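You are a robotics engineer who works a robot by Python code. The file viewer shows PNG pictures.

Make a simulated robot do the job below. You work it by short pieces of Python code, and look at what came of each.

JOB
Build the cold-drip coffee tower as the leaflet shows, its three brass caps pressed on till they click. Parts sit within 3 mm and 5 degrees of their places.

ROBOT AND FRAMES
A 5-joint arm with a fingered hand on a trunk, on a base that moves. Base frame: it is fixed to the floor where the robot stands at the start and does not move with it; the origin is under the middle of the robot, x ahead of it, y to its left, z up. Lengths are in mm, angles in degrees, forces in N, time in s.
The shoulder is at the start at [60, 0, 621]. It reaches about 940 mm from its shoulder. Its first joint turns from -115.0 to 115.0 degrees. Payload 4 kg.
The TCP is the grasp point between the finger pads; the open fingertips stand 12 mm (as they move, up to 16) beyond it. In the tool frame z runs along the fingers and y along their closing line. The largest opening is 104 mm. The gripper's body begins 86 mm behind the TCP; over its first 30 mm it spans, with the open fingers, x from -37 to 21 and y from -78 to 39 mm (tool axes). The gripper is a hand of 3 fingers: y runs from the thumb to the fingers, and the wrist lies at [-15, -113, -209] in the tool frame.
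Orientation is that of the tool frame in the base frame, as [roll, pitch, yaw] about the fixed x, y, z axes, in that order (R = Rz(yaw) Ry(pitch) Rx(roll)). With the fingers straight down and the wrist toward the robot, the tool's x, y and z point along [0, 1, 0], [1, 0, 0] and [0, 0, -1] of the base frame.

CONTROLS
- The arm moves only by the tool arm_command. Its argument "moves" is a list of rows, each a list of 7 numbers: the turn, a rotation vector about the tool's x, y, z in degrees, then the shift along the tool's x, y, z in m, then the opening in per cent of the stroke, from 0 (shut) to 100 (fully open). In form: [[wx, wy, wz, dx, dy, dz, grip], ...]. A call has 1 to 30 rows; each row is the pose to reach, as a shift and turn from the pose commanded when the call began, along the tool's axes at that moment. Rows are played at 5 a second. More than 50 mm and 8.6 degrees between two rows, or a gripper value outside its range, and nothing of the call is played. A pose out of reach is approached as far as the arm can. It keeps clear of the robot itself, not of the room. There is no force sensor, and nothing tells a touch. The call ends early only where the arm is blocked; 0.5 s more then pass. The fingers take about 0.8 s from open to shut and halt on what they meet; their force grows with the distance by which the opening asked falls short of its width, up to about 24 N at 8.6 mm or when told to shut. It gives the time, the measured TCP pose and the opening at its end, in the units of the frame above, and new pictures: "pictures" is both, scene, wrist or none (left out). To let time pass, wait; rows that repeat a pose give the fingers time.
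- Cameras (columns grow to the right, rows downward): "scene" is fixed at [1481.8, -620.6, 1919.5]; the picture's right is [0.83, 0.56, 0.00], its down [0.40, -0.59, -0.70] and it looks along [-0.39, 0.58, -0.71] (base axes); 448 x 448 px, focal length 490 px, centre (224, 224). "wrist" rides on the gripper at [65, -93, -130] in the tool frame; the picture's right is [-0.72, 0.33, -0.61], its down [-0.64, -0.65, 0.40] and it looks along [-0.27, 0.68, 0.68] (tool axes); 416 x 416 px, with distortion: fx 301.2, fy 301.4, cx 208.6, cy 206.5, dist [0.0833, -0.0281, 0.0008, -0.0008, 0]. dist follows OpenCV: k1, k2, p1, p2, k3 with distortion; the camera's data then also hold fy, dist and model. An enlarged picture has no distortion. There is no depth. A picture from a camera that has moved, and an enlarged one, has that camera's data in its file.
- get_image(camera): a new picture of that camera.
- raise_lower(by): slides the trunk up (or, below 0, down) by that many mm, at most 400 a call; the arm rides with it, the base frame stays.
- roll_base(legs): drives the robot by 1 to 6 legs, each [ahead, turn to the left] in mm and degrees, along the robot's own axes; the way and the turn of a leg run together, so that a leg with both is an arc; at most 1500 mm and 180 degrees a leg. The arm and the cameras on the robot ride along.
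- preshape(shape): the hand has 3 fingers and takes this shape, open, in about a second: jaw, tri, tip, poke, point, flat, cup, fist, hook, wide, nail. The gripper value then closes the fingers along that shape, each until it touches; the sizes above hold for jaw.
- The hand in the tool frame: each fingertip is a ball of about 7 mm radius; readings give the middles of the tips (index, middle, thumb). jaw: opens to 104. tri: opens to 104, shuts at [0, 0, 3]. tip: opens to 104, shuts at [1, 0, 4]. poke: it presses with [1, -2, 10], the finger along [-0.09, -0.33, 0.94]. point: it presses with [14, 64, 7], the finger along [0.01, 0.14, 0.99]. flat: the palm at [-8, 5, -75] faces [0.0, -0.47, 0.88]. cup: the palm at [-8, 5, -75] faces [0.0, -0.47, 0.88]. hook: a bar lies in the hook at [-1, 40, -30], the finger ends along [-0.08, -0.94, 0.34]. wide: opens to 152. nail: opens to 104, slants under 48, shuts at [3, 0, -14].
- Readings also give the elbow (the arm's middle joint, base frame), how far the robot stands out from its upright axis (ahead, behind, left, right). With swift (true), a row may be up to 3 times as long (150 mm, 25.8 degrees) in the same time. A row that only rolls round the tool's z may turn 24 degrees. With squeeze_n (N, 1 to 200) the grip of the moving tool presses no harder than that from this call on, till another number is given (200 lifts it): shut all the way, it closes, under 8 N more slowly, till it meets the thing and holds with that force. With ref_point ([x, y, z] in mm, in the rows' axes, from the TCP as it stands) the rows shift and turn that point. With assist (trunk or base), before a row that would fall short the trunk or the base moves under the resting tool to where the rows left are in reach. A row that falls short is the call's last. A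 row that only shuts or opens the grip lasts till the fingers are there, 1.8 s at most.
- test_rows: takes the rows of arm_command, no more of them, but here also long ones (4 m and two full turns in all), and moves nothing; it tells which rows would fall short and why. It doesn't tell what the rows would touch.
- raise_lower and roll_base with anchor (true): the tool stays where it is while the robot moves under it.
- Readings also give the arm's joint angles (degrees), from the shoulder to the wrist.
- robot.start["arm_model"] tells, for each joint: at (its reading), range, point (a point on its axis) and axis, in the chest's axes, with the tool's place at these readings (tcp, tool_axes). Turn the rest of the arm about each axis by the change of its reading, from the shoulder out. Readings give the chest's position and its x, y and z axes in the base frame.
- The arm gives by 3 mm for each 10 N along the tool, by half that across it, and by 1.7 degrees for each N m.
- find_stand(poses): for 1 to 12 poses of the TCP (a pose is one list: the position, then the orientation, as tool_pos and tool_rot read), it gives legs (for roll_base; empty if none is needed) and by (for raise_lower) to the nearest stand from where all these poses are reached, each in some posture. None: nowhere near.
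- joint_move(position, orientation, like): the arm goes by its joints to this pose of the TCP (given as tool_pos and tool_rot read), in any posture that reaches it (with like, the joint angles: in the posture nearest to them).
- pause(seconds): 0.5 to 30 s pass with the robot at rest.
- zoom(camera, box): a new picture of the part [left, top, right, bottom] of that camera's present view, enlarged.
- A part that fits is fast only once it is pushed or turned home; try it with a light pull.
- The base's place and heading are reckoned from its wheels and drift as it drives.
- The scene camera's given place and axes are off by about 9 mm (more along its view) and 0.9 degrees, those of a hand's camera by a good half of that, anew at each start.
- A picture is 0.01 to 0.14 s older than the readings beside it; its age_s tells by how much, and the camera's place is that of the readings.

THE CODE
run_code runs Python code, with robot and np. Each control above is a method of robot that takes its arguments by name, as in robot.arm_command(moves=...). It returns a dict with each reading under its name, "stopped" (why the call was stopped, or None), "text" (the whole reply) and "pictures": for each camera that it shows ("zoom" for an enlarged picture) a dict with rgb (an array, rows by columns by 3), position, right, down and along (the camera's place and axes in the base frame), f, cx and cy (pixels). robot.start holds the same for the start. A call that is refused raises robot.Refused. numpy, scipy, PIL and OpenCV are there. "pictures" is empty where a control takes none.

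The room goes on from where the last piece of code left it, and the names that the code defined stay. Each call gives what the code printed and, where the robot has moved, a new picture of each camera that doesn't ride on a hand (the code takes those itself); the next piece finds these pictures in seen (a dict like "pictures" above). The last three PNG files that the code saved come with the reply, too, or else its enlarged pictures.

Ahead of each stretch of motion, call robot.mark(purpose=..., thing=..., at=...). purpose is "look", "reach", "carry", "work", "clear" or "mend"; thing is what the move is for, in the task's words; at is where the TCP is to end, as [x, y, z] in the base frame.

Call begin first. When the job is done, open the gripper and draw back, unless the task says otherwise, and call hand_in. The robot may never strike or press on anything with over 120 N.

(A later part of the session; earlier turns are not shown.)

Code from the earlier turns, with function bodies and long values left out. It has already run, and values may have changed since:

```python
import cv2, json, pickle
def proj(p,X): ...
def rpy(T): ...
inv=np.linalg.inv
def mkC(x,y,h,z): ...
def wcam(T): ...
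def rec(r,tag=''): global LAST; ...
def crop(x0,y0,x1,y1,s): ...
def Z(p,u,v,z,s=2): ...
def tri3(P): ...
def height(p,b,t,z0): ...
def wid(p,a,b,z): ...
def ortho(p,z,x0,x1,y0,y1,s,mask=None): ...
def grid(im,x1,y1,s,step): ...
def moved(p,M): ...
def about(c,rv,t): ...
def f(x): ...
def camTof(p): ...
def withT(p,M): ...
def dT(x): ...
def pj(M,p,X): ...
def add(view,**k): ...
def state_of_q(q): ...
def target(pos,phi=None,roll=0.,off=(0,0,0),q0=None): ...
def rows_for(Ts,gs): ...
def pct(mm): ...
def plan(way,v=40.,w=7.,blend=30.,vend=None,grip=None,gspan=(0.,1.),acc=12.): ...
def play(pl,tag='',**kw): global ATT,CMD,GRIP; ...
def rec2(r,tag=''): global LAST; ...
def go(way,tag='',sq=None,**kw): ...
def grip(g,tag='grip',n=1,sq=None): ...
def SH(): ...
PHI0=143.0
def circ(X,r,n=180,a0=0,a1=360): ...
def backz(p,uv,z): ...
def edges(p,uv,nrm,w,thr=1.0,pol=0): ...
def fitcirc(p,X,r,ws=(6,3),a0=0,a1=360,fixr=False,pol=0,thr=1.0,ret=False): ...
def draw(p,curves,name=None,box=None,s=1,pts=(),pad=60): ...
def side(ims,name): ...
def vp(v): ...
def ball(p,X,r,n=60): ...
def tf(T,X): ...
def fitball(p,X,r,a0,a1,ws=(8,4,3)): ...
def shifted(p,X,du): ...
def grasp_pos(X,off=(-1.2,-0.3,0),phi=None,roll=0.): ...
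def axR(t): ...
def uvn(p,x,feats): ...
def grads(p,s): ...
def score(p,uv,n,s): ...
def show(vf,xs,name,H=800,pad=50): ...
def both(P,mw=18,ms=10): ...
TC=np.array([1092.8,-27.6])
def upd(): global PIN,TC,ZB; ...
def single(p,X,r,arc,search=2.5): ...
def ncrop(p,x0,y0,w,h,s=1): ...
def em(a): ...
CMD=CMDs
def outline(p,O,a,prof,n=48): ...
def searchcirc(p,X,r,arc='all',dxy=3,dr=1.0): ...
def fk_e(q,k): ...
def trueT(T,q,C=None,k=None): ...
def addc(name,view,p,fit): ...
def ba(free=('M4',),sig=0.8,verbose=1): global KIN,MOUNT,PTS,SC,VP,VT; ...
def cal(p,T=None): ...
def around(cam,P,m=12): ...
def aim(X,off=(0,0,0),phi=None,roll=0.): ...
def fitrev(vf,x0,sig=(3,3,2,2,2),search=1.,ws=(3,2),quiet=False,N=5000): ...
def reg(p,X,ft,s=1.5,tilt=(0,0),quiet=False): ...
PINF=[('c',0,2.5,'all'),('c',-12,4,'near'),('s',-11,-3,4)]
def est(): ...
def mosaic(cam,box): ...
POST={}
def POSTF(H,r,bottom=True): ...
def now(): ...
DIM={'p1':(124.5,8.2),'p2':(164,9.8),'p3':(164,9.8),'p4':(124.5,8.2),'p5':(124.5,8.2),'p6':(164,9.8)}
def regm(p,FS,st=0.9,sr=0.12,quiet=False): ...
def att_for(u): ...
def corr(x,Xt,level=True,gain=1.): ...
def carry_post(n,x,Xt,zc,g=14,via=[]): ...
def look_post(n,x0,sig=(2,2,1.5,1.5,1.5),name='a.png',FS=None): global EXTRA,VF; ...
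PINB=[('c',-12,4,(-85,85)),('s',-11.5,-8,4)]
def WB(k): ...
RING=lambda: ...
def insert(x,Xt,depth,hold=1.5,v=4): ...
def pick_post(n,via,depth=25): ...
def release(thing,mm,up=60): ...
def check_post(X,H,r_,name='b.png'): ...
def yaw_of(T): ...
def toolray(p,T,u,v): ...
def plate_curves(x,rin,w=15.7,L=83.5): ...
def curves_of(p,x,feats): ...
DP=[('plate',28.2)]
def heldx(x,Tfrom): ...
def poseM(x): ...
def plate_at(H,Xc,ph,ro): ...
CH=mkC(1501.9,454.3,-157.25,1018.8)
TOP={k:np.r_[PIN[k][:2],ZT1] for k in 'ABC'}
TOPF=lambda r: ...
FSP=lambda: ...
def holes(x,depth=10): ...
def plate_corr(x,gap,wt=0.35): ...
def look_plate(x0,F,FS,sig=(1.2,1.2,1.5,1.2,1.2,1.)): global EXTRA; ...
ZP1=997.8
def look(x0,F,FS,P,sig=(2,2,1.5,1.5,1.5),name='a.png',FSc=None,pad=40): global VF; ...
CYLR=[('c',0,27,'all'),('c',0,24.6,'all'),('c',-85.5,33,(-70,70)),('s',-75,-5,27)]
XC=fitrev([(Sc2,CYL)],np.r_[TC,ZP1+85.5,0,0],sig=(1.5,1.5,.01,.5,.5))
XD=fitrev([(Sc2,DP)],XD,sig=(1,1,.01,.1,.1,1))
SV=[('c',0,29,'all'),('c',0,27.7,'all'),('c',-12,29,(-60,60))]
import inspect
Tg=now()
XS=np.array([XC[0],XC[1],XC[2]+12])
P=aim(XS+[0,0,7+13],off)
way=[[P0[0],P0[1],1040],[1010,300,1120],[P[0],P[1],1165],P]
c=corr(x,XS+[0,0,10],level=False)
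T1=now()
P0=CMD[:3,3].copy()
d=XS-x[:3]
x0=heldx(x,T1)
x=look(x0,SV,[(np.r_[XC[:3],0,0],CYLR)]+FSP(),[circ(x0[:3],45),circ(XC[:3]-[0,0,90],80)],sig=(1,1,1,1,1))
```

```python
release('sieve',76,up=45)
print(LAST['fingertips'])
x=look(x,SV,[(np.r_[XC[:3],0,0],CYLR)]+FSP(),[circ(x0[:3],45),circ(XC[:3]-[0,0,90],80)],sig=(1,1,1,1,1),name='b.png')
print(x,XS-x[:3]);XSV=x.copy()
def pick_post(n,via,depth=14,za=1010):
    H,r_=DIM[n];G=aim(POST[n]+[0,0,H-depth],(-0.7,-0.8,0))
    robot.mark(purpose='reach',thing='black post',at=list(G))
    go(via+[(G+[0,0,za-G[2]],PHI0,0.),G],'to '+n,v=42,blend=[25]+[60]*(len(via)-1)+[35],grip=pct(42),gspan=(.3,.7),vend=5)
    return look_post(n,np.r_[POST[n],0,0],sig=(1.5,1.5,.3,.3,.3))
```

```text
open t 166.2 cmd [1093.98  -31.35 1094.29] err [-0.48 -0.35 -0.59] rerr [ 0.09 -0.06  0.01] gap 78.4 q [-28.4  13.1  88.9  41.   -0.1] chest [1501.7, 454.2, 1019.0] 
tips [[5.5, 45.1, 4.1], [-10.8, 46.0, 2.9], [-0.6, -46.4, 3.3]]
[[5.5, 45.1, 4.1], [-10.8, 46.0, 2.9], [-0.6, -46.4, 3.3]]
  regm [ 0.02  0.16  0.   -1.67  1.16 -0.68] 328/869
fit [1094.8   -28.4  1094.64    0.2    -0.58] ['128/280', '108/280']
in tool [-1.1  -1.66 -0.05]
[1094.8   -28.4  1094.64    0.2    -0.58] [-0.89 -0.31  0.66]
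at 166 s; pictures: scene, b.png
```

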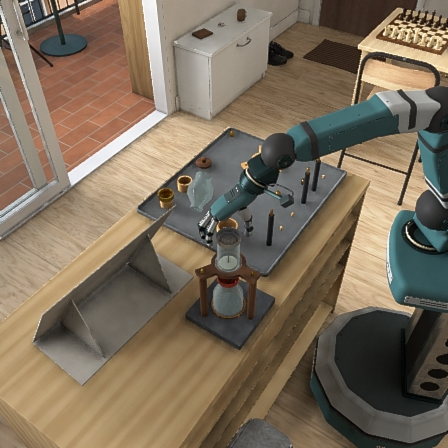

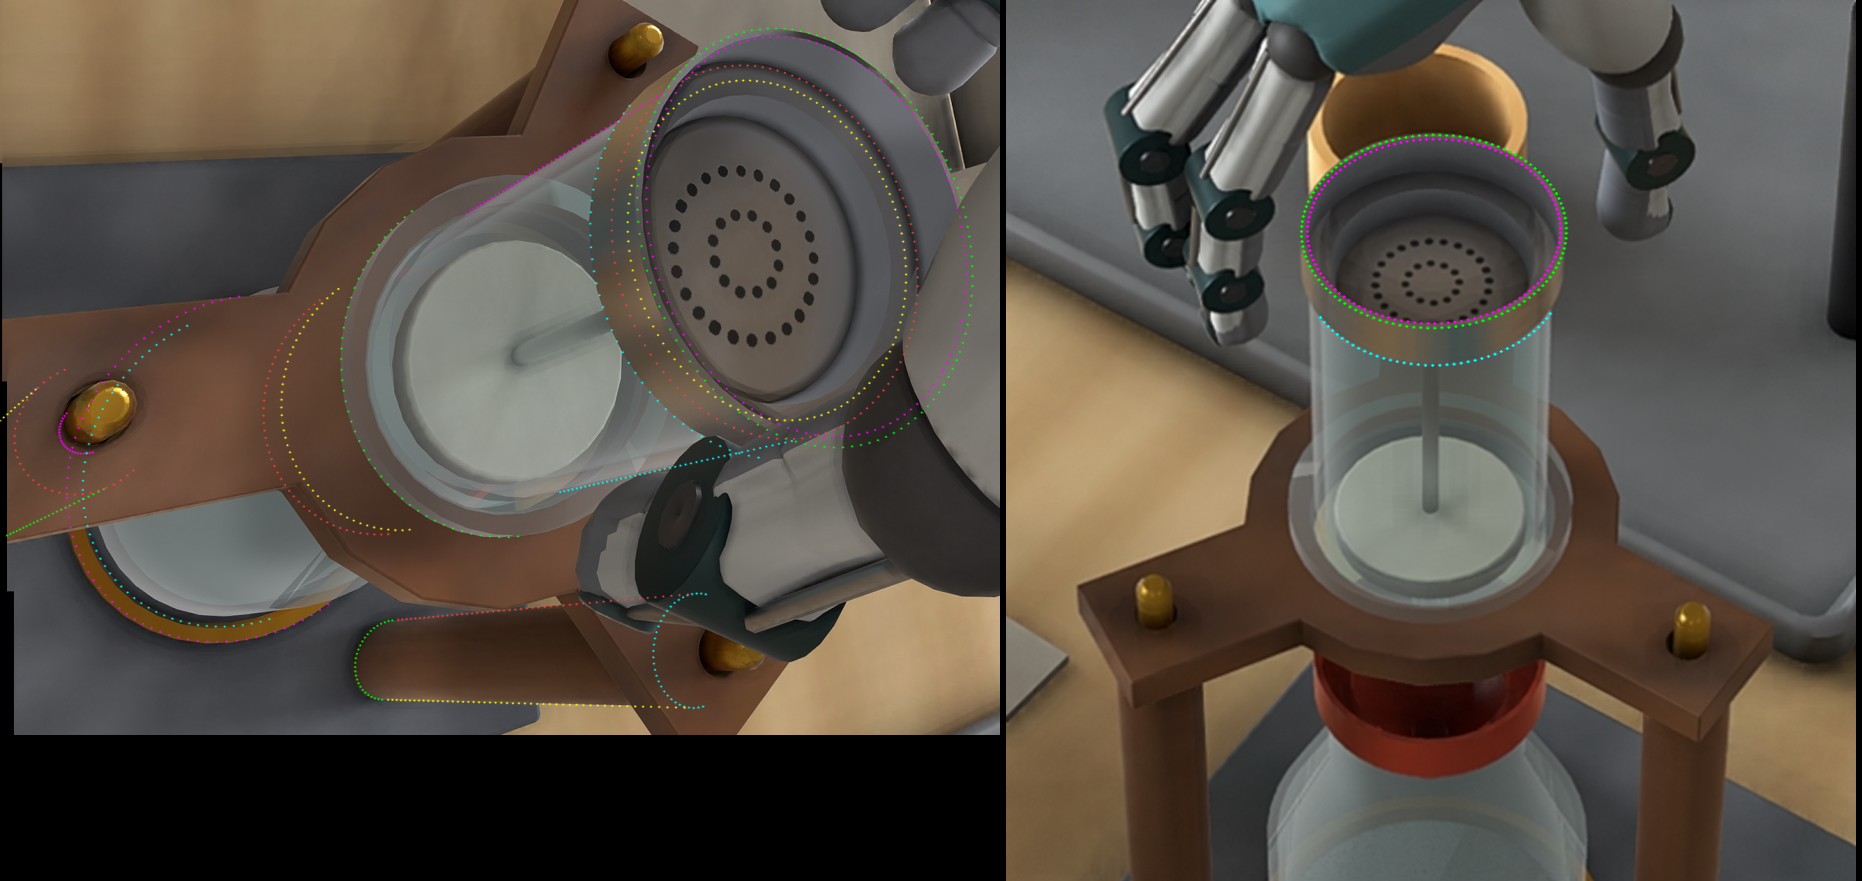

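```python
print(robot.start['arm_model'])
CH0=CH.copy() if hasattr(CH,'copy') else CH
print(CH)
def tq(p,phi=143,roll=0):
    try:
        T,q=target(np.array(p,float),phi,roll);return np.round(q,0),np.round(np.linalg.norm(T[:3,3]-p),1)
    except Exception as e: return str(e)[:60]
for dz in (0,60,110,200):
    CH=mkC(1501.7,454.3,-157.25,1018.8+dz);print('dz',dz)
    for p in [(1060,-90,1110),(1060,-90,1240),(1163,-26,1110),(1163,-26,1240),(1056,31,1240),(1093,-28,1300),(1093,-28,1350),(1051,457,917),(1051,457,1100),(1030,300,1230),(826,562,822),(636,650,822),(688,184,850),(655,425,830),(775,270,850),(1005,535,822)]:
        print('  ',p,tq(p))
CH=CH0
```

```text
{'at': [-69.14, -17.76, 0.0, 63.74, 0.0, 97.02, 0.32], 'range': [[-112.0, 112.0], [-18.0, 155.0], [0.0, 0.0], [2.0, 147.0], [0.0, 0.0], [-115.0, 115.0], [-172.0, 172.0]], 'point': [[60.0, -0.1, -99.9], [60.0, -0.1, 0.1], [49.0, -29.1, 97.0], [35.8, -63.6, 334.7], [55.6, -11.6, 440.4], [117.4, 150.4, 608.0], [132.4, 189.8, 552.1]], 'axis': [[0.0, 0.0001, -1.0], [-0.9345, 0.356, 0.0001], [0.0, 0.0, 0.0], [-0.9345, 0.356, 0.0001], [0.0, 0.0, 0.0], [-0.9345, 0.356, 0.0001], [0.2143, 0.5625, -0.7985]], 'slides': [False, False, False, False, False, False, False], 'tcp': [143.5, 262.0, 398.8], 'tool_axes': [[-0.9329, 0.3602, 0.0035], [0.3602, 0.9329, 0.0002], [-0.0032, 0.0014, -1.0]]}
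[[  -0.92    0.39    0.   1501.9 ]
 [  -0.39   -0.92   -0.    454.3 ]
 [  -0.      0.      1.   1018.8 ]
 [   0.      0.      0.      1.  ]]
dz 0
   (1060, -90, 1110) (array([-29.,  25.,  69.,  48.,   0.]), np.float64(0.0))
   (1060, -90, 1240) (array([-29.,  34.,  33.,  76.,   0.]), np.float64(0.0))
   (1163, -26, 1110) (array([-34.,   5.,  96.,  42.,   0.]), np.float64(0.0))
   (1163, -26, 1240) (array([-34.,   8.,  72.,  63.,   0.]), np.float64(0.0))
   (1056, 31, 1240) (array([-21.,  12.,  67.,  64.,   0.]), np.float64(0.0))
   (1093, -28, 1300) (array([-28.,  23.,  41.,  79.,   0.]), np.float64(0.0))
   (1093, -28, 1350) out of reach [1093.  -28. 1350.] [-28.15  34.42  12.4   96.1
   (1051, 457, 917) (array([ 29.,  -4., 141.,   6.,   0.]), np.float64(0.0))
   (1051, 457, 1100) out of reach [1051.  457. 1100.] [ 28.68 -18.38 121.39  39.9
   (1030, 300, 1230) (array([  7., -10.,  94.,  60.,   0.]), np.float64(0.0))
   (826, 562, 822) (array([36., 39., 96.,  8.,  0.]), np.float64(0.0))
   (636, 650, 822) out of reach [636. 650. 822.] [38.94 82.68 12.4  47.92  0.  
   (688, 184, 850) (array([ 6., 69., 34., 40.,  0.]), np.float64(0.0))
   (655, 425, 830) (array([23., 68., 40., 35.,  0.]), np.float64(0.0))
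   (775, 270, 850) (array([11., 45., 80., 18.,  0.]), np.float64(0.0))
   (1005, 535, 822) (array([ 38.,  19., 134., -10.,   0.]), np.float64(0.0))
dz 60
   (1060, -90, 1110) (array([-29.,  26.,  78.,  39.,   0.]), np.float64(0.0))
   (1060, -90, 1240) (array([-29.,  27.,  55.,  61.,   0.]), np.float64(0.0))
   (1163, -26, 1110) (array([-34.,   7., 104.,  32.,   0.]), np.float64(0.0))
   (1163, -26, 1240) (array([-34.,   5.,  85.,  53.,   0.]), np.float64(0.0))
   (1056, 31, 1240) (array([-21.,   9.,  80.,  54.,   0.]), np.float64(0.0))
   (1093, -28, 1300) (array([-28.,  16.,  62.,  66.,   0.]), np.float64(0.0))
   (1093, -28, 1350) (array([-28.,  21.,  45.,  77.,   0.]), np.float64(0.0))
   (1051, 457, 917) (array([ 29.,   6., 144.,  -7.,   0.]), np.float64(0.0))
   (1051, 457, 1100) (array([ 29., -16., 129.,  30.,   0.]), np.float64(0.0))
   (1030, 300, 1230) (array([  7., -12., 105.,  50.,   0.]), np.float64(0.0))
   (826, 562, 822) (array([36., 46., 95.,  1.,  0.]), np.float64(0.0))
   (636, 650, 822) out of reach [636. 650. 822.] [38.94 87.41 12.4  43.19  0.  
   (688, 184, 850) (array([ 6., 74., 35., 34.,  0.]), np.float64(0.0))
   (655, 425, 830) (array([23., 73., 39., 30.,  0.]), np.float64(0.0))
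   (775, 270, 850) (array([11., 51., 81., 12.,  0.]), np.float64(0.0))
   (1005, 535, 822) (array([ 38.,  29., 133., -19.,   0.]), np.float64(0.0))
dz 110
   (1060, -90, 1110) (array([-29.,  28.,  83.,  32.,   0.]), np.float64(0.0))
   (1060, -90, 1240) (array([-29.,  25.,  66.,  52.,   0.]), np.float64(0.0))
   (1163, -26, 1110) (array([-34.,  10., 109.,  24.,   0.]), np.float64(0.0))
   (1163, -26, 1240) (array([-34.,   5.,  93.,  45.,   0.]), np.float64(0.0))
   (1056, 31, 1240) (array([-21.,   9.,  89.,  45.,   0.]), np.float64(0.0))
   (1093, -28, 1300) (array([-28.,  13.,  73.,  56.,   0.]), np.float64(0.0))
   (1093, -28, 1350) (array([-28.,  16.,  62.,  66.,   0.]), np.float64(0.0))
   (1051, 457, 917) (array([ 29.,  15., 145., -17.,   0.]), np.float64(0.0))
   (1051, 457, 1100) (array([ 29., -12., 135.,  20.,   0.]), np.float64(0.0))
   (1030, 300, 1230) (array([  7., -12., 113.,  42.,   0.]), np.float64(0.0))
   (826, 562, 822) (array([36., 53., 94., -3.,  0.]), np.float64(0.0))
   (636, 650, 822) out of reach [636. 650. 822.] [38.94 91.32 12.4  39.28  0.  
   (688, 184, 850) (array([ 6., 79., 32., 31.,  0.]), np.float64(0.0))
   (655, 425, 830) (array([23., 79., 36., 28.,  0.]), np.float64(0.0))
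   (775, 270, 850) (array([11., 56., 80.,  7.,  0.]), np.float64(0.0))
   (1005, 535, 822) (array([ 38.,  38., 132., -27.,   0.]), np.float64(0.0))
dz 200
   (1060, -90, 1110) (array([-29.,  33.,  90.,  20.,   0.]), np.float64(0.0))
   (1060, -90, 1240) (array([-29.,  26.,  79.,  38.,   0.]), np.float64(0.0))
   (1163, -26, 1110) (array([-34.,  17., 115.,  10.,   0.]), np.float64(0.0))
   (1163, -26, 1240) (array([-34.,   8., 105.,  31.,   0.]), np.float64(0.0))
   (1056, 31, 1240) (array([-21.,  11., 100.,  31.,   0.]), np.float64(0.0))
   (1093, -28, 1300) (array([-28.,  13.,  89.,  42.,   0.]), np.float64(0.0))
   (1093, -28, 1350) (array([-28.,  12.,  81.,  50.,   0.]), np.float64(0.0))
   (1051, 457, 917) (array([ 29.,  34., 142., -33.,   0.]), np.float64(0.0))
   (1051, 457, 1100) (array([ 29.,  -2., 142.,   2.,   0.]), np.float64(0.0))
   (1030, 300, 1230) (array([  7.,  -8., 124.,  27.,   0.]), np.float64(0.0))
   (826, 562, 822) (array([36., 65., 87., -9.,  0.]), np.float64(0.0))
   (636, 650, 822) out of reach [636. 650. 822.] [38.97 98.15 12.4  32.45  0.  
   (688, 184, 850) out of reach [688. 184. 850.] [ 5.8 96.8 12.4 33.8  0. ]
   (655, 425, 830) out of reach [655. 425. 830.] [23.41 98.51 12.4  32.09  0.  
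   (775, 270, 850) (array([11., 67., 74.,  1.,  0.]), np.float64(0.0))
   (1005, 535, 822) (array([ 38.,  55., 125., -36.,   0.]), np.float64(0.0))
at 166 s; pictures: none, as the robot has not moved
```

```python
def lift(by):
    global LAST,CH,CMD
    r=robot.raise_lower(by=by);z0=LAST['chest position'][2];LAST=r
    CH=CH.copy();CH[2,3]+=by;CMD=CMD.copy();CMD[2,3]+=by
    print('lift',r['stopped'],r['time_s'],'chest',r['chest position'],'dz',r['chest position'][2]-z0,'tool',r['tool_pos'],'cmd',CMD[:3,3])
    return r
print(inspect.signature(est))
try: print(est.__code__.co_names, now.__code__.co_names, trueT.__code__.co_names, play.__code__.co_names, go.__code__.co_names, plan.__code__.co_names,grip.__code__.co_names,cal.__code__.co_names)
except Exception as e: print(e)
import dis
dis.dis(est)
```

```text
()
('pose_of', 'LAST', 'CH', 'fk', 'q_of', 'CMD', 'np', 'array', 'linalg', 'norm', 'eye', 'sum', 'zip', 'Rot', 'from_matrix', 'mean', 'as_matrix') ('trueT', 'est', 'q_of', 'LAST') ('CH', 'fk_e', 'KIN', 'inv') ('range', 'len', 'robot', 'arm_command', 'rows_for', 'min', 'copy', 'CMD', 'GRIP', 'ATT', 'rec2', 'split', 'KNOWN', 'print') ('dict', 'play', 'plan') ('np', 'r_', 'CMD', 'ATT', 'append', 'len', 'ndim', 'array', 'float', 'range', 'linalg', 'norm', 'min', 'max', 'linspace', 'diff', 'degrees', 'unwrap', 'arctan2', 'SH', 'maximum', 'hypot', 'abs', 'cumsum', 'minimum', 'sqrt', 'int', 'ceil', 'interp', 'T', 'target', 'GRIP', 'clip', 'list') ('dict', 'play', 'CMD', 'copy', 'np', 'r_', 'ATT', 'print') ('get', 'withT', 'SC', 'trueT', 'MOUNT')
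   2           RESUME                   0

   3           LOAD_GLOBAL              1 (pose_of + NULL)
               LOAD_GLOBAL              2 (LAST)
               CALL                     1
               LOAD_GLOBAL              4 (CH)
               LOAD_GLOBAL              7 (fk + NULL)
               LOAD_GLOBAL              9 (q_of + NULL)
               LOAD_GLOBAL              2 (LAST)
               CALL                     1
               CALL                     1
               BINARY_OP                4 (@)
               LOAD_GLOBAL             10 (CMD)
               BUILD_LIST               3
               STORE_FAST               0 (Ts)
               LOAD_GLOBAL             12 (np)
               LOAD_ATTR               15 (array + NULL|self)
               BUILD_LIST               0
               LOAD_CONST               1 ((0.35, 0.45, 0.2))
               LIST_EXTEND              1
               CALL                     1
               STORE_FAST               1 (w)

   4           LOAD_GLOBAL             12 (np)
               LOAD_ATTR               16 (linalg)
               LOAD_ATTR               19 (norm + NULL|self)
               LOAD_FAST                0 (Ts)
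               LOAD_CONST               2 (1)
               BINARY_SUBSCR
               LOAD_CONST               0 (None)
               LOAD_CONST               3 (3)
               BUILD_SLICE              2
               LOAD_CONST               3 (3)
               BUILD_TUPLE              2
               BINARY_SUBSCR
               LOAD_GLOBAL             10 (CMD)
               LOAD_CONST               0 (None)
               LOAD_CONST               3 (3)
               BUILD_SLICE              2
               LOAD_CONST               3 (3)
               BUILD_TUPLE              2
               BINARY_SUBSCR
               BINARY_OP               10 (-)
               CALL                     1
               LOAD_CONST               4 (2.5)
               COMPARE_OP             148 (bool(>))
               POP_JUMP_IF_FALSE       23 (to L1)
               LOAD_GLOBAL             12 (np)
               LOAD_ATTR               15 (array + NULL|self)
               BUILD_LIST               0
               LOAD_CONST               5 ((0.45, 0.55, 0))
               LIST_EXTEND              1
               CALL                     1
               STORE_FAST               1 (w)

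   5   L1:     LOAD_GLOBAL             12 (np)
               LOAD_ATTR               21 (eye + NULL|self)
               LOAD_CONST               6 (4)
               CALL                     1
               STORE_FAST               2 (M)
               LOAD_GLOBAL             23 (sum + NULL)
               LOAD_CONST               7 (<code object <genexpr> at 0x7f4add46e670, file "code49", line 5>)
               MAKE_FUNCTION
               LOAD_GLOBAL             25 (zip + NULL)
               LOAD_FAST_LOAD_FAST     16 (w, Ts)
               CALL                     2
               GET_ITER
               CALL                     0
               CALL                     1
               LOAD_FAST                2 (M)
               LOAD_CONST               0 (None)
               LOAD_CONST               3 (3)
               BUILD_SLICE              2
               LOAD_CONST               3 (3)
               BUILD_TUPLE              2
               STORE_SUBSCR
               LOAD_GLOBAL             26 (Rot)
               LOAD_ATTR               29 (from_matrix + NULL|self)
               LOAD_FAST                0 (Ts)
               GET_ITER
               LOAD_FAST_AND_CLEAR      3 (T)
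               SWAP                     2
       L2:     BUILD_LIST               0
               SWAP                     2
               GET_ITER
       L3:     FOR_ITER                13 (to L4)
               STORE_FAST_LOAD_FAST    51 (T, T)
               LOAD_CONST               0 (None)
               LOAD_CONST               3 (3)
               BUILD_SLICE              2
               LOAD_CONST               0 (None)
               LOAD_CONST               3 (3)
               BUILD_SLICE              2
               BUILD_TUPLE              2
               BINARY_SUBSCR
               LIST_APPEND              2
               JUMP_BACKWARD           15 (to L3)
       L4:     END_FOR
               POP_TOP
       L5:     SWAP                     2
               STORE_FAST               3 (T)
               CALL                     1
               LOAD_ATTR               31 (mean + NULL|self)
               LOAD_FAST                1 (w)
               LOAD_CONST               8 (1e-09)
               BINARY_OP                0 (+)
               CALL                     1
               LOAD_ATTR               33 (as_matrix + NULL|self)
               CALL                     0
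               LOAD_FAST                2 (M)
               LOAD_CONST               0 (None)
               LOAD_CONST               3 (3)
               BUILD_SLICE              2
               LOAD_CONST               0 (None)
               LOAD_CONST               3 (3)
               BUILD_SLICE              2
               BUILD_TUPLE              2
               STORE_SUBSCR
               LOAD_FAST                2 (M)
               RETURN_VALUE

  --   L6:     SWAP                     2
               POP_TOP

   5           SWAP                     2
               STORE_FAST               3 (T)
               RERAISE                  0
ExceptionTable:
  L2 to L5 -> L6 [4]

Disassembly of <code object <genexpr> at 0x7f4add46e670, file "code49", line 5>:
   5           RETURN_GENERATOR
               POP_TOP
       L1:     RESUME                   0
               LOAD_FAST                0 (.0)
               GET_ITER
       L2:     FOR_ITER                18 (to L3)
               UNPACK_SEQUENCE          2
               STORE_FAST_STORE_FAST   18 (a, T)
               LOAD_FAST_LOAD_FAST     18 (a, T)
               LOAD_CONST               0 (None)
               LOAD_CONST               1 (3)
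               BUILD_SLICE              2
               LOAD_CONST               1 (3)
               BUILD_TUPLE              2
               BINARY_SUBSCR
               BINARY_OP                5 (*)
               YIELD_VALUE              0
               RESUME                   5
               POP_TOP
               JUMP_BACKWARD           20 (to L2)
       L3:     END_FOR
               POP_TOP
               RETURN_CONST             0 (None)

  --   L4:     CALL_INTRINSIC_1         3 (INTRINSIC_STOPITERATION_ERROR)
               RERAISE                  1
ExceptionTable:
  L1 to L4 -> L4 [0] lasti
at 166 s; pictures: none, as the robot has not moved
```

```python
robot.mark(purpose='clear',thing='sieve',at=list(CMD[:3,3]+[0,0,90]))
r=lift(90)
S=around('scene',[circ(XSV[:3],45),circ(XC[:3]-[0,0,90],60)],8)
xs=fitrev([(S,SV)],XSV,sig=(1,1,.7,1,1));print(xs-np.r_[XS,0,0])
draw(S,curves_of(S,xs,SV),'b.png',s=1.3,pad=100)
P0=CMD[:3,3].copy()
x=pick_post('p1',[[1062,150,1150]],za=1030)
print(x, x[:3]-POST['p1'])
```

```text
lift None 167.8 chest [1501.4, 454.5, 1108.2] dz 89.20000000000005 tool [1093.8, -32.0, 1183.2] cmd [1093.98  -31.35 1184.29]
fit [1094.28  -28.29 1094.52   -0.01    0.23] ['182/280']
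[ 0.37  0.41 -0.78 -0.01  0.23]
to p1 t 171.1 cmd [1056.8   231.36  916.41] err [ 2.2   0.04 -0.31] rerr [ 0.15 -0.05  0.04] gap 40.8 q [ -2.5  15.9 137.1  -9.9   0. ] chest [1501.4, 454.7, 1108.2] 
fit [1058.48  231.96  807.17   -0.09    0.07] ['49/104', '187/217']
in tool: bottom [ -0.87   0.87 110.09] grip [-0.74  0.52 14.59]
[1058.48  231.96  807.17   -0.09    0.07] [ 0.19 -0.68  0.37]
at 171 s; pictures: scene, b.png, a.png
```

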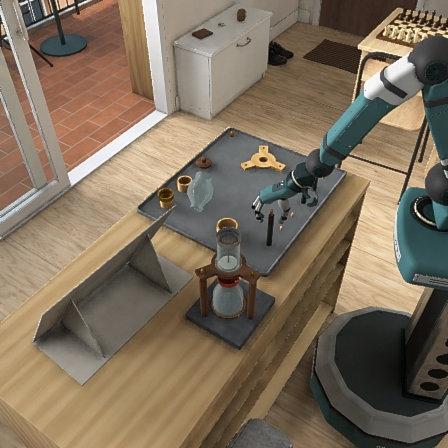

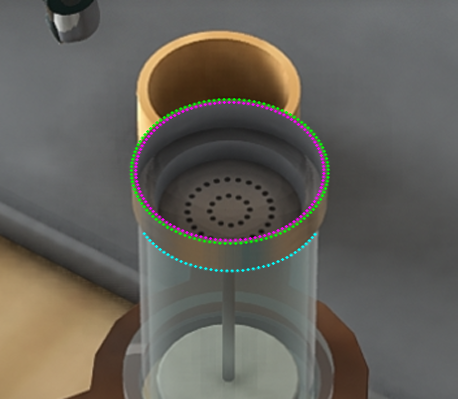

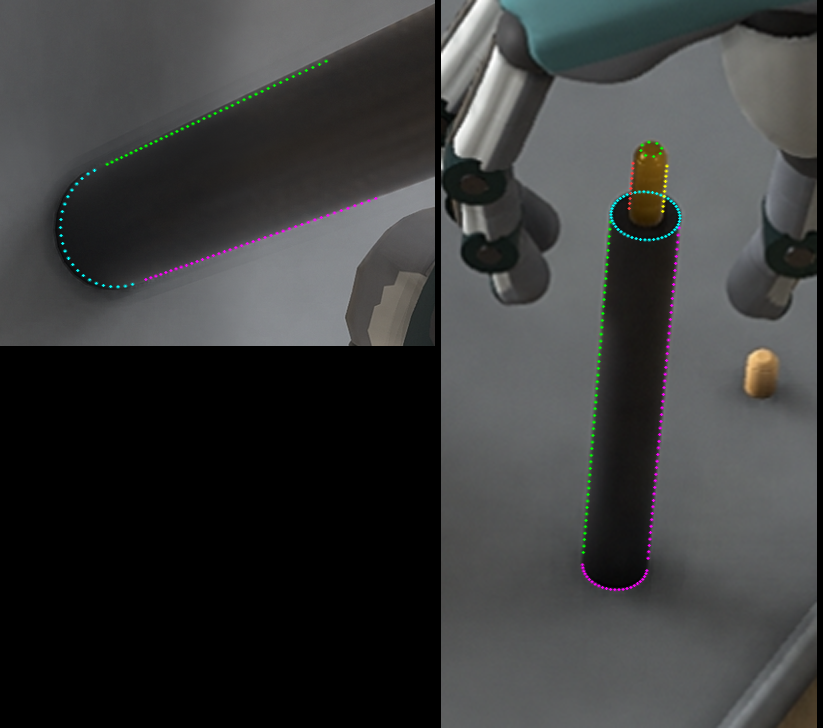

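```python
CH[2,3]=1108.3
P0=CMD[:3,3].copy();d=CMD[:3,:3]@np.array([1.1,1.0,0])
r=go([P0+d],'centre',v=4,vend=3)
r=grip(0,sq=14)
x=look_post('p1',x,sig=(1,1,.3,.7,.7));print(x)
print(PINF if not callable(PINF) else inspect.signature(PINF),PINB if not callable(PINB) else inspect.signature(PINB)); print(FSP())
```

```text
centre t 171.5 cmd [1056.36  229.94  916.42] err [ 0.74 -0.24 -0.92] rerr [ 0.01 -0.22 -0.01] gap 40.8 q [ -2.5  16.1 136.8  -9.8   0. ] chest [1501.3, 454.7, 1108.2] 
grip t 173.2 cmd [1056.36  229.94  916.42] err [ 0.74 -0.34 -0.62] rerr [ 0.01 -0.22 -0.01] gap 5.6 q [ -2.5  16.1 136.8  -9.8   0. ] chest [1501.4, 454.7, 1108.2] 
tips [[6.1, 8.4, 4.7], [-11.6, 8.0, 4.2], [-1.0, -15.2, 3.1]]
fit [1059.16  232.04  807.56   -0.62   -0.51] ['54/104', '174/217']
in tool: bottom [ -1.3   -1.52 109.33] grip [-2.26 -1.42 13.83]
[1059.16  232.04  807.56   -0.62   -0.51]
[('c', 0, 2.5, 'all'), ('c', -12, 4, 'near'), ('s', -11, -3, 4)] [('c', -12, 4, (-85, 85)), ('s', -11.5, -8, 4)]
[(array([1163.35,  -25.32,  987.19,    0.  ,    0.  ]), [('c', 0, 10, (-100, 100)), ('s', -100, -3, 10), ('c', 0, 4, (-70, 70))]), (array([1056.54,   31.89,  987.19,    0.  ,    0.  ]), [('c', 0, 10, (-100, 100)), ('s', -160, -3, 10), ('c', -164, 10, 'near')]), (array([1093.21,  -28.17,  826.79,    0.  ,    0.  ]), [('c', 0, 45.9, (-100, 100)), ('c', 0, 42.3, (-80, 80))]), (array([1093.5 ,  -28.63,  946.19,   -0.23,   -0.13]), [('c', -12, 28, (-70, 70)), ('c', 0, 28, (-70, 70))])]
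at 173 s; pictures: scene, a.png
```

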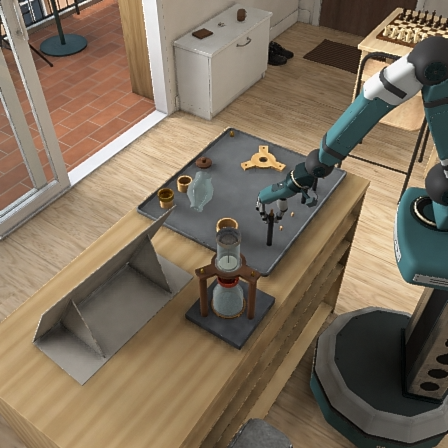

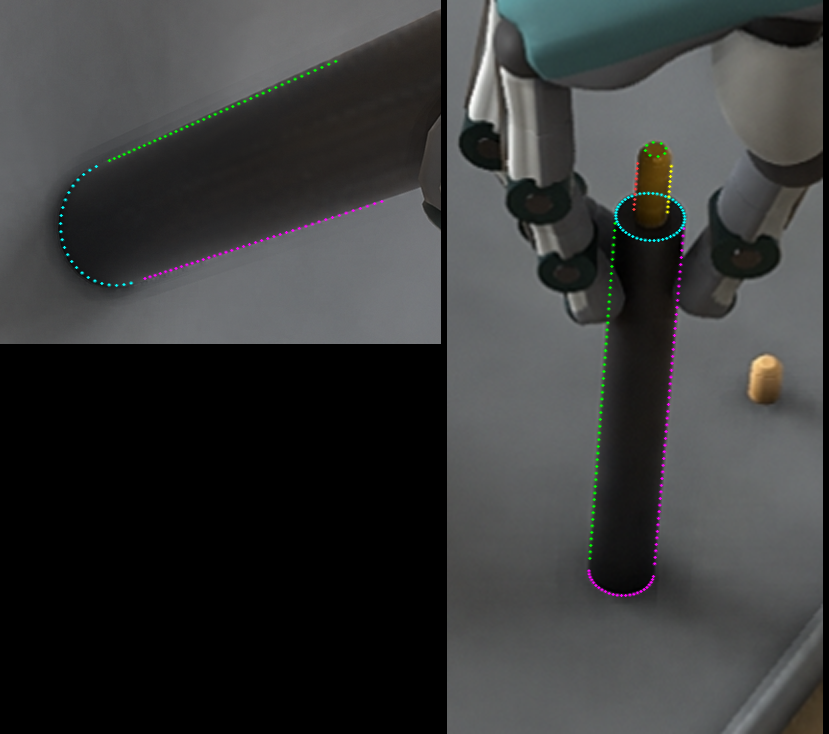

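```python
PT=[('c',0,2.5,'all'),('s',-11,-3,4)]
TIP={k:TOP[k]+[0,0,22] for k in 'ABC'}
def FST(ks): return [(np.r_[TIP[k],0,0],PT) for k in ks]+[(np.r_[XC[:3],0,0],[('c',-85.5,33,(-70,70)),('s',-75,-5,27)])]
x0=carry_post('p1',x,TIP['B'],1050,g=14,via=[(1003,-35)])
print(x0)
EXTRA=[circ(TIP['B'],2.5)]
x=look_post('p1',x0,FS=FST('BC'))
print(x,TIP['B']-x[:3])
```

```text
carry p1 t 177.1 cmd [1059.42  -92.62 1131.94] err [ 0.58 -0.88 -0.64] rerr [ 0.03 -0.14 -0.1 ] gap 5.0 q [-29.5  26.6  78.1  38.4   0.2] chest [1501.3, 454.6, 1108.2] 
[[6.1, 8.4, 4.7], [-12.4, 8.1, 3.2], [0.0, -13.8, 3.1]]
[1061.24  -90.31 1022.93   -0.38   -0.76]
  regm [-0.03 -0.04 -0.01 -0.29  0.26 -0.55] 77/114
fit [1059.99  -83.63 1023.75    3.39   -0.14] ['75/104', '147/217']
in tool: bottom [ -6.4  -6.  108.5] grip [-2.67 -1.59 13.17]
[1059.99  -83.63 1023.75    3.39   -0.14] [  0.54  -6.25 -14.56]
at 177 s; pictures: scene, a.png
```

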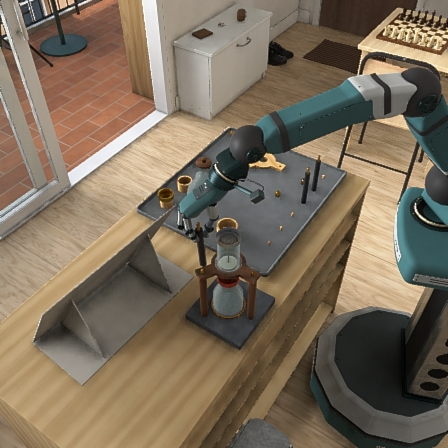

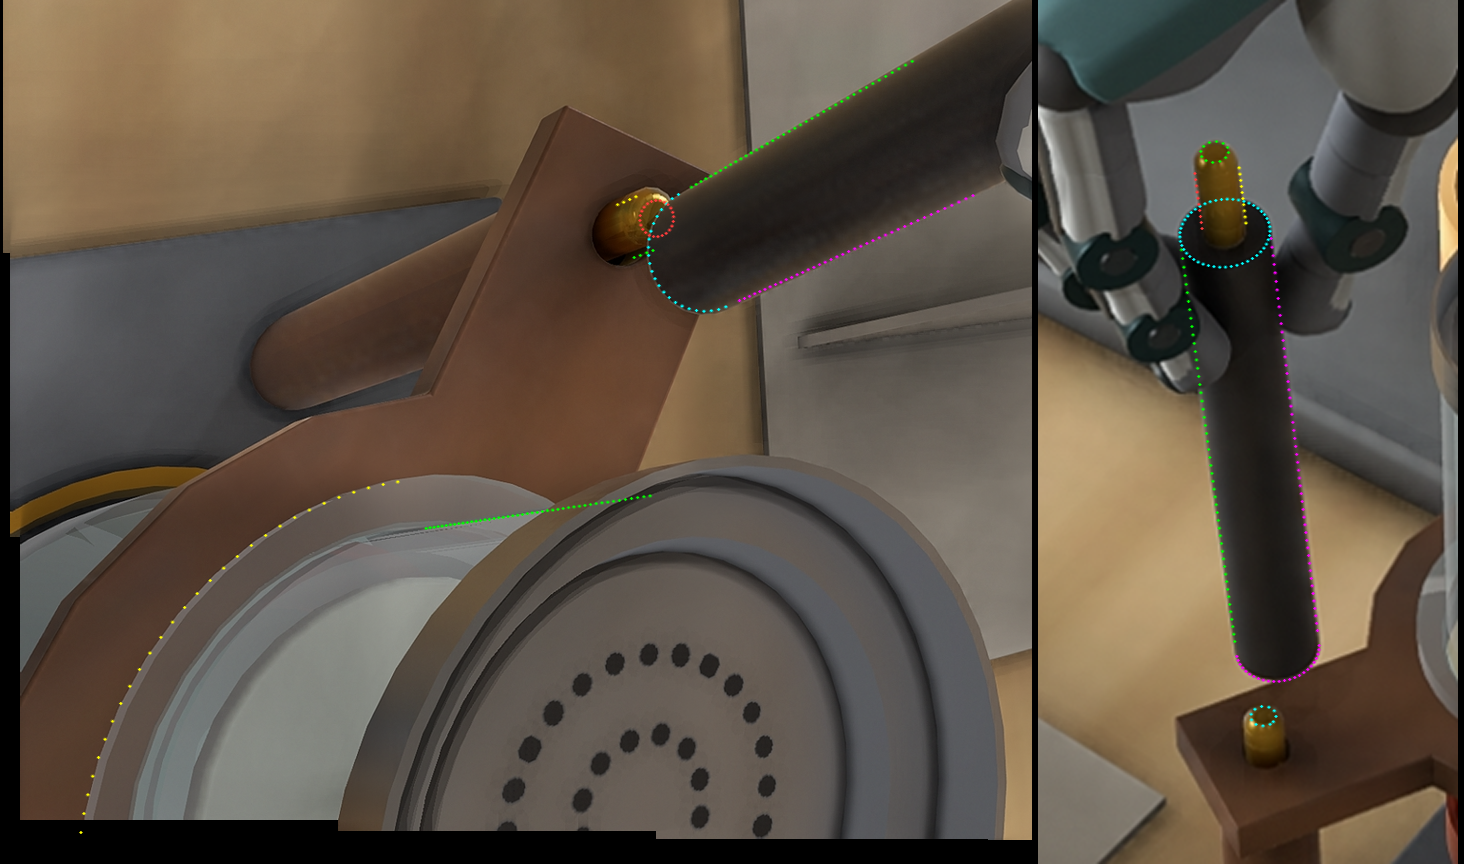

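```python
def FST(ks): return [(np.r_[TIP[k],0,0],PT) for k in ks]+[(np.array(XD),DP)]
def look_bp(x0,k,sig=(2,2,1.5,1.5,1.5),name='a.png',extra=[]):
    global VF
    H,r_=124.5,8.2;R=axR(x0[3:]);P=[circ(x0[:3],22),circ(x0[:3]+R@[0,0,H+22],25),circ(x0[:3]-[0,0,28],10)]
    FS=FST('ABC')+extra
    Sv=around('scene',P,8);Wv=around('wrist',[circ(x0[:3],22),circ(x0[:3]+R@[0,0,70],12),circ(np.r_[TIP[k][:2],ZP1],30),circ(np.r_[TC[:2],ZP1],45)],12)
    Wv=regm(Wv,FS)
    vf=[(Wv,[('s',4,H-60,r_),('c',0,r_,'near')]),(Sv,POSTF(H,r_))]
    x=fitrev(vf,x0,sig=sig);R=axR(x[3:]);I=inv(now())
    print('in tool: bottom',tf(I,x[:3]),'grip',tf(I,x[:3]+R@[0,0,H-18]))
    ex=[c for xx,ft in FS for c in curves_of(Wv,np.array(xx,float),ft)]
    a=draw(Wv,curves_of(Wv,x,vf[0][1])+ex,pad=60);b=draw(Sv,curves_of(Sv,x,vf[1][1])+[circ(TIP[k],2.5)],s=2,pad=70)
    s=min(1.3,1200/a.shape[1],950/a.shape[0]);side([cv2.resize(a,None,fx=s,fy=s,interpolation=cv2.INTER_AREA),b],name)
    VF=vf;print('to tip',TIP[k]-x[:3],'tilt',x[3:])
    return x
x=look_bp(x,'B',sig=(1,1,1,.7,.7))
```

```text
regm [-0.03  0.01  0.01 -0.01  0.09 -0.48] 70/133
fit [1059.82  -83.57 1024.21    3.53    0.03] ['103/104', '166/217']
in tool: bottom [ -6.56  -5.95 108.04] grip [-2.   -1.02  1.75]
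to tip [  0.71  -6.31 -15.01] tilt [3.53 0.03]
at 177 s; pictures: a.png
```

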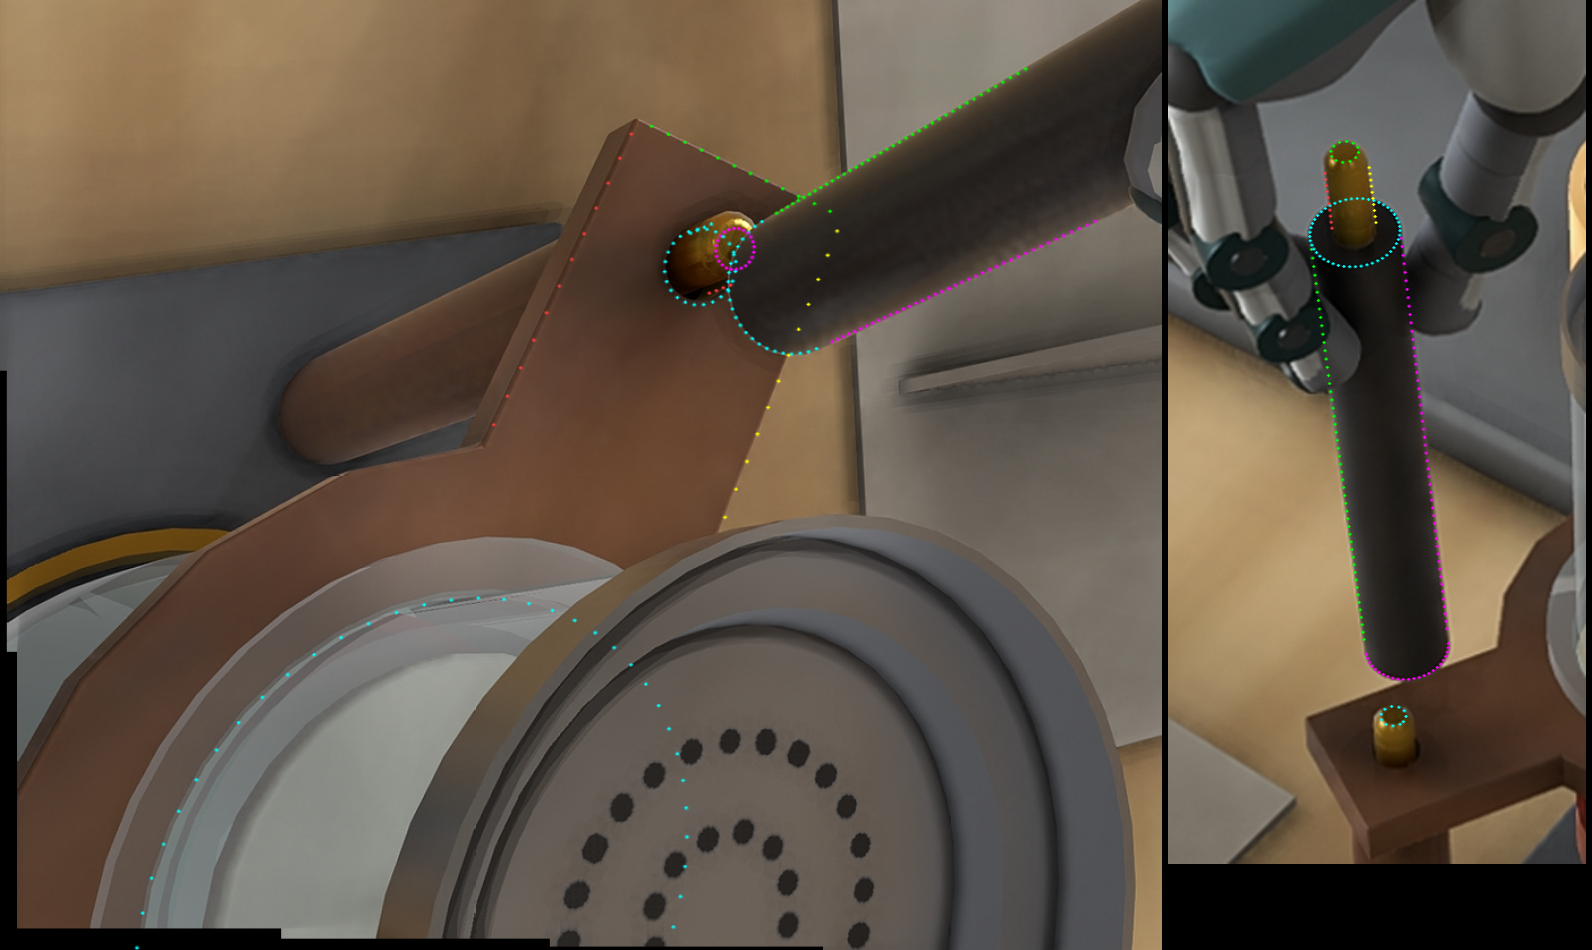

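```python
def fit_pin(k,Wv,Sv,name='b.png',arcs=None):
    FW=[('s',-11,-3,4),('c',-2,4,(100,200))] if arcs is None else arcs
    FSc=[('c',0,2.5,'all'),('s',-11,-3,4)]
    p=fitrev([(Wv,FW),(Sv,FSc)],np.r_[TIP[k],0,0],sig=(1.2,1.2,.4,.05,.05))
    bx=lambda pic,m:(lambda u:[int(u[0]-m),int(u[1]-m),int(u[0]+m),int(u[1]+m)])(np.ravel(proj(pic,TIP[k]-[0,0,5])))
    side([draw(Wv,curves_of(Wv,p,FW+[('c',0,2.5,'all')]),box=bx(Wv,70),s=5),draw(Sv,curves_of(Sv,p,FSc),box=bx(Sv,35),s=10)],name)
    print('pin',k,p[:3]-TIP[k]);return p[:3]
pB=fit_pin('B',VF[0][0],VF[1][0])
```

```text
fit [1061.29  -91.05 1009.15    0.      0.  ] ['12/40', '22/40']
pin B [ 0.76 -1.17 -0.05]
at 177 s; pictures: b.png
```

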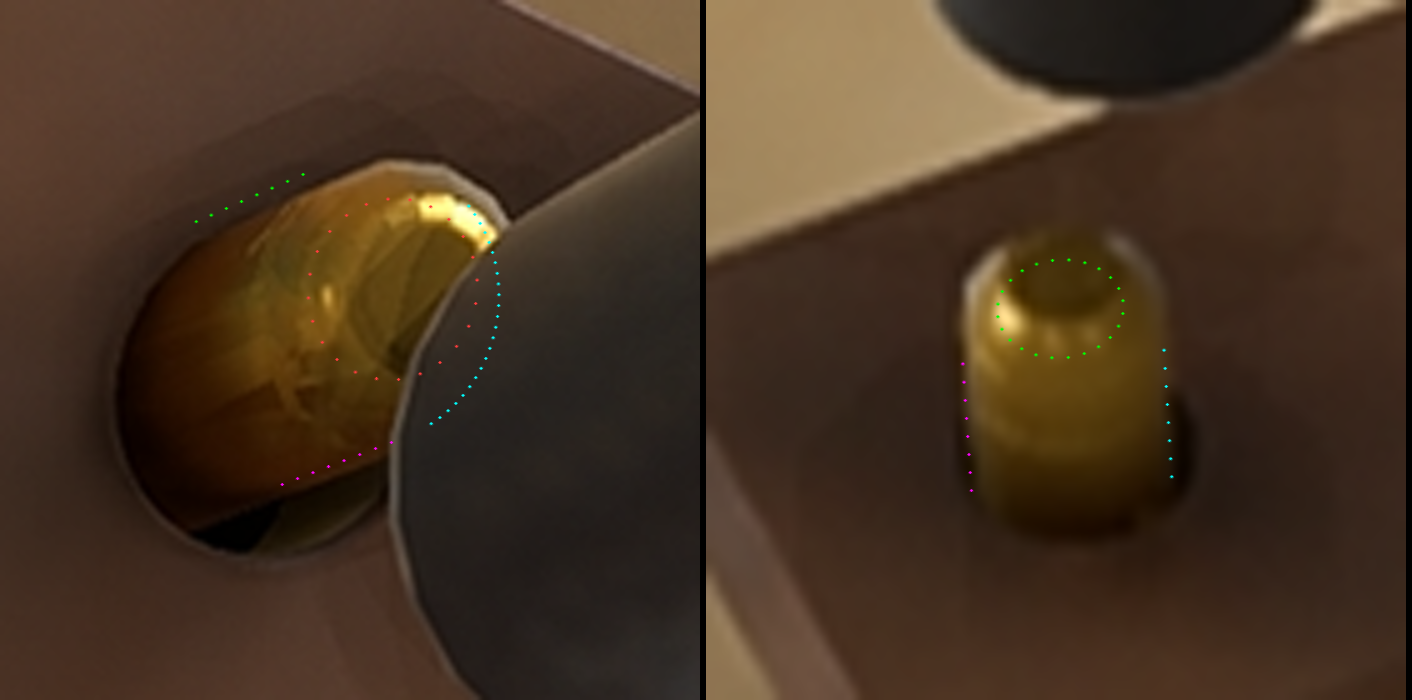

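```python
TIP['B']=np.array([1061.2,-90.9,1010.2]);TIP['A'][2]=TIP['C'][2]=1010.2
PT=[('c',0,2.1,'all'),('s',-12,-4,4)]
T1=now();c=corr(x,TIP['B']+[0,0,4]);print(c)
r=go([c],'correct',v=6,w=2,vend=3)
x=look_bp(heldx(x,T1),'B',sig=(1,1,1,.7,.7))
```

```text
(array([1060.65,  -93.34, 1122.27]), np.float64(140.17438365078365), np.float64(3.4114153577732464))
correct t 178.0 cmd [1060.65  -93.34 1122.27] err [ 0.05 -0.26  0.13] rerr [ 0.34 -0.04  0.09] gap 5.0 q [-29.4  25.3  82.6  32.5   3.3] chest [1501.3, 454.5, 1108.2] 
  regm [-0.07  0.03  0.01  0.18  0.83  0.24] 56/127
fit [1059.65  -89.47 1014.18    0.36    0.05] ['89/104', '162/217']
in tool: bottom [ -7.75  -6.06 108.47] grip [-3.05 -0.9   2.2 ]
to tip [ 1.55 -1.43 -3.98] tilt [0.36 0.05]
at 178 s; pictures: scene, a.png
```

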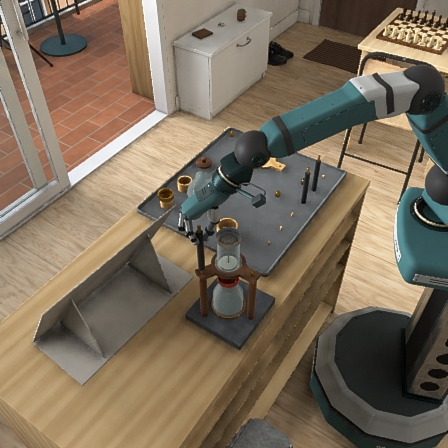

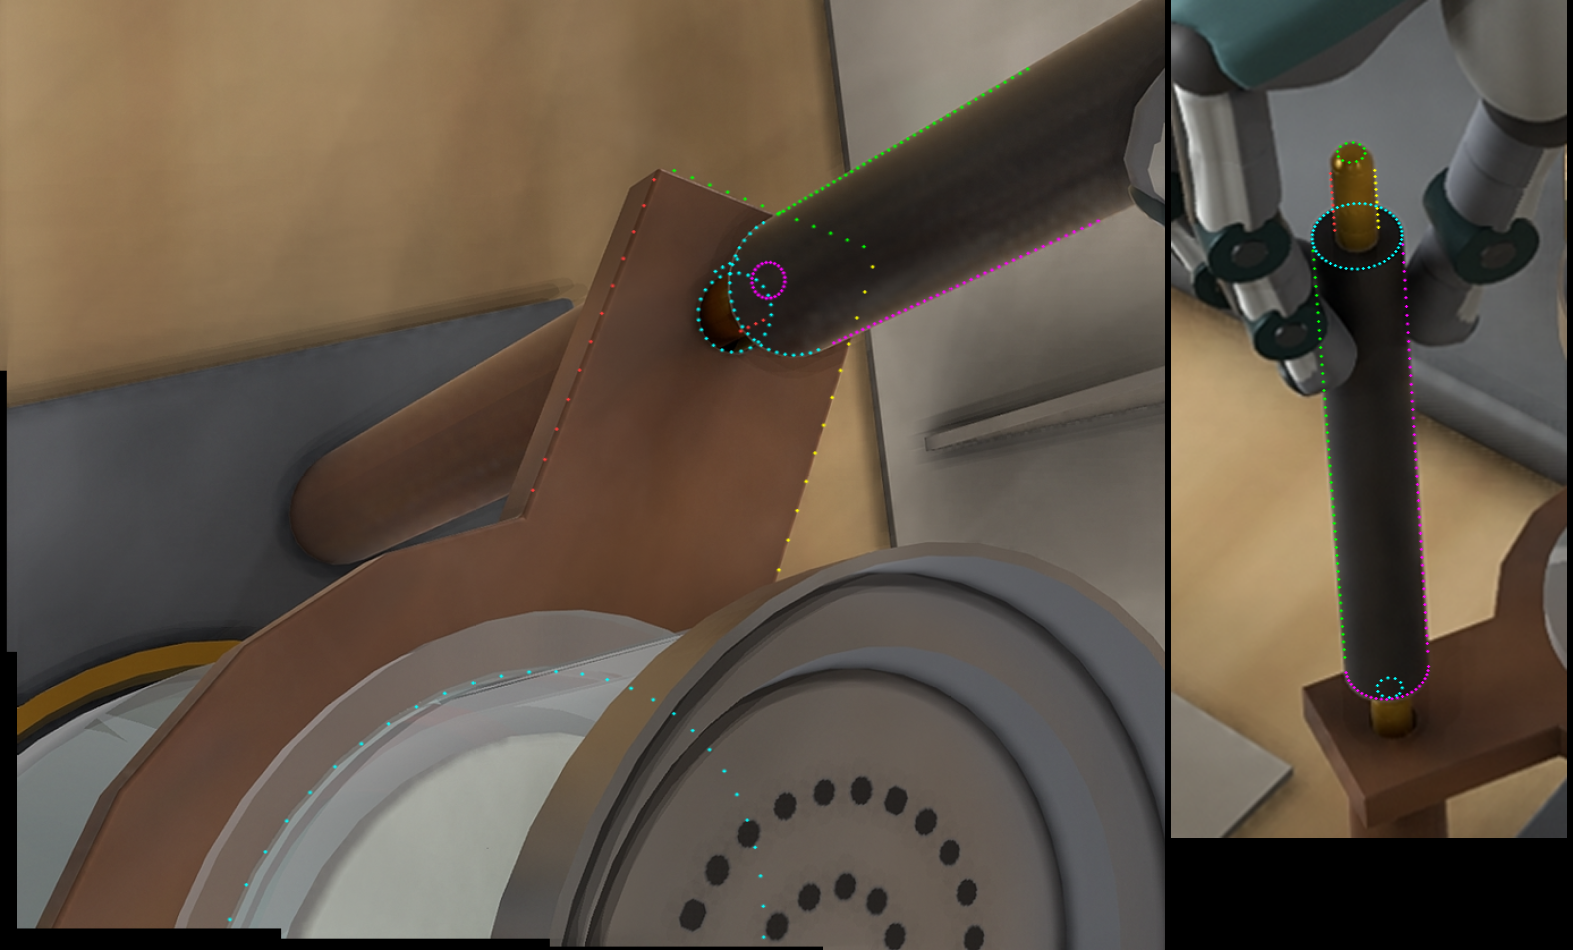

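```python
def ins_bp(x,k,gain=.8,depth=12.0):
    T1=now();P0=CMD[:3,3].copy();d=TIP[k]-x[:3]
    go([P0+[d[0]*gain,d[1]*gain,min(0,d[2]+1.8)],P0+[d[0]*gain,d[1]*gain,d[2]-depth]],'insert',v=4,blend=.5,vend=3,acc=3)
    print(LAST['fingertips'])
    return look_bp(heldx(x,T1),k,sig=(1,1,1.5,.7,.7))
x=ins_bp(x,'B')
```

```text
insert t 179.3 cmd [1061.89  -94.49 1106.29] err [-0.49  1.39  1.41] rerr [0.27 0.03 0.04] gap 4.4 q [-29.5  25.8  84.4  30.1   3.3] chest [1501.5, 454.9, 1108.3] 
[[7.1, 8.0, 4.4], [-10.9, 8.1, 3.4], [0.0, -13.8, 3.1]]
  regm [-0.04  0.01  0.02 -0.04  0.05 -0.75] 53/127
fit [1061.68  -91.31  999.01   -0.16    0.12] ['84/104', '160/217']
in tool: bottom [ -5.93  -5.68 108.53] grip [-1.76 -1.19  2.21]
to tip [-0.48  0.41 11.19] tilt [-0.16  0.12]
at 179 s; pictures: scene, a.png
```

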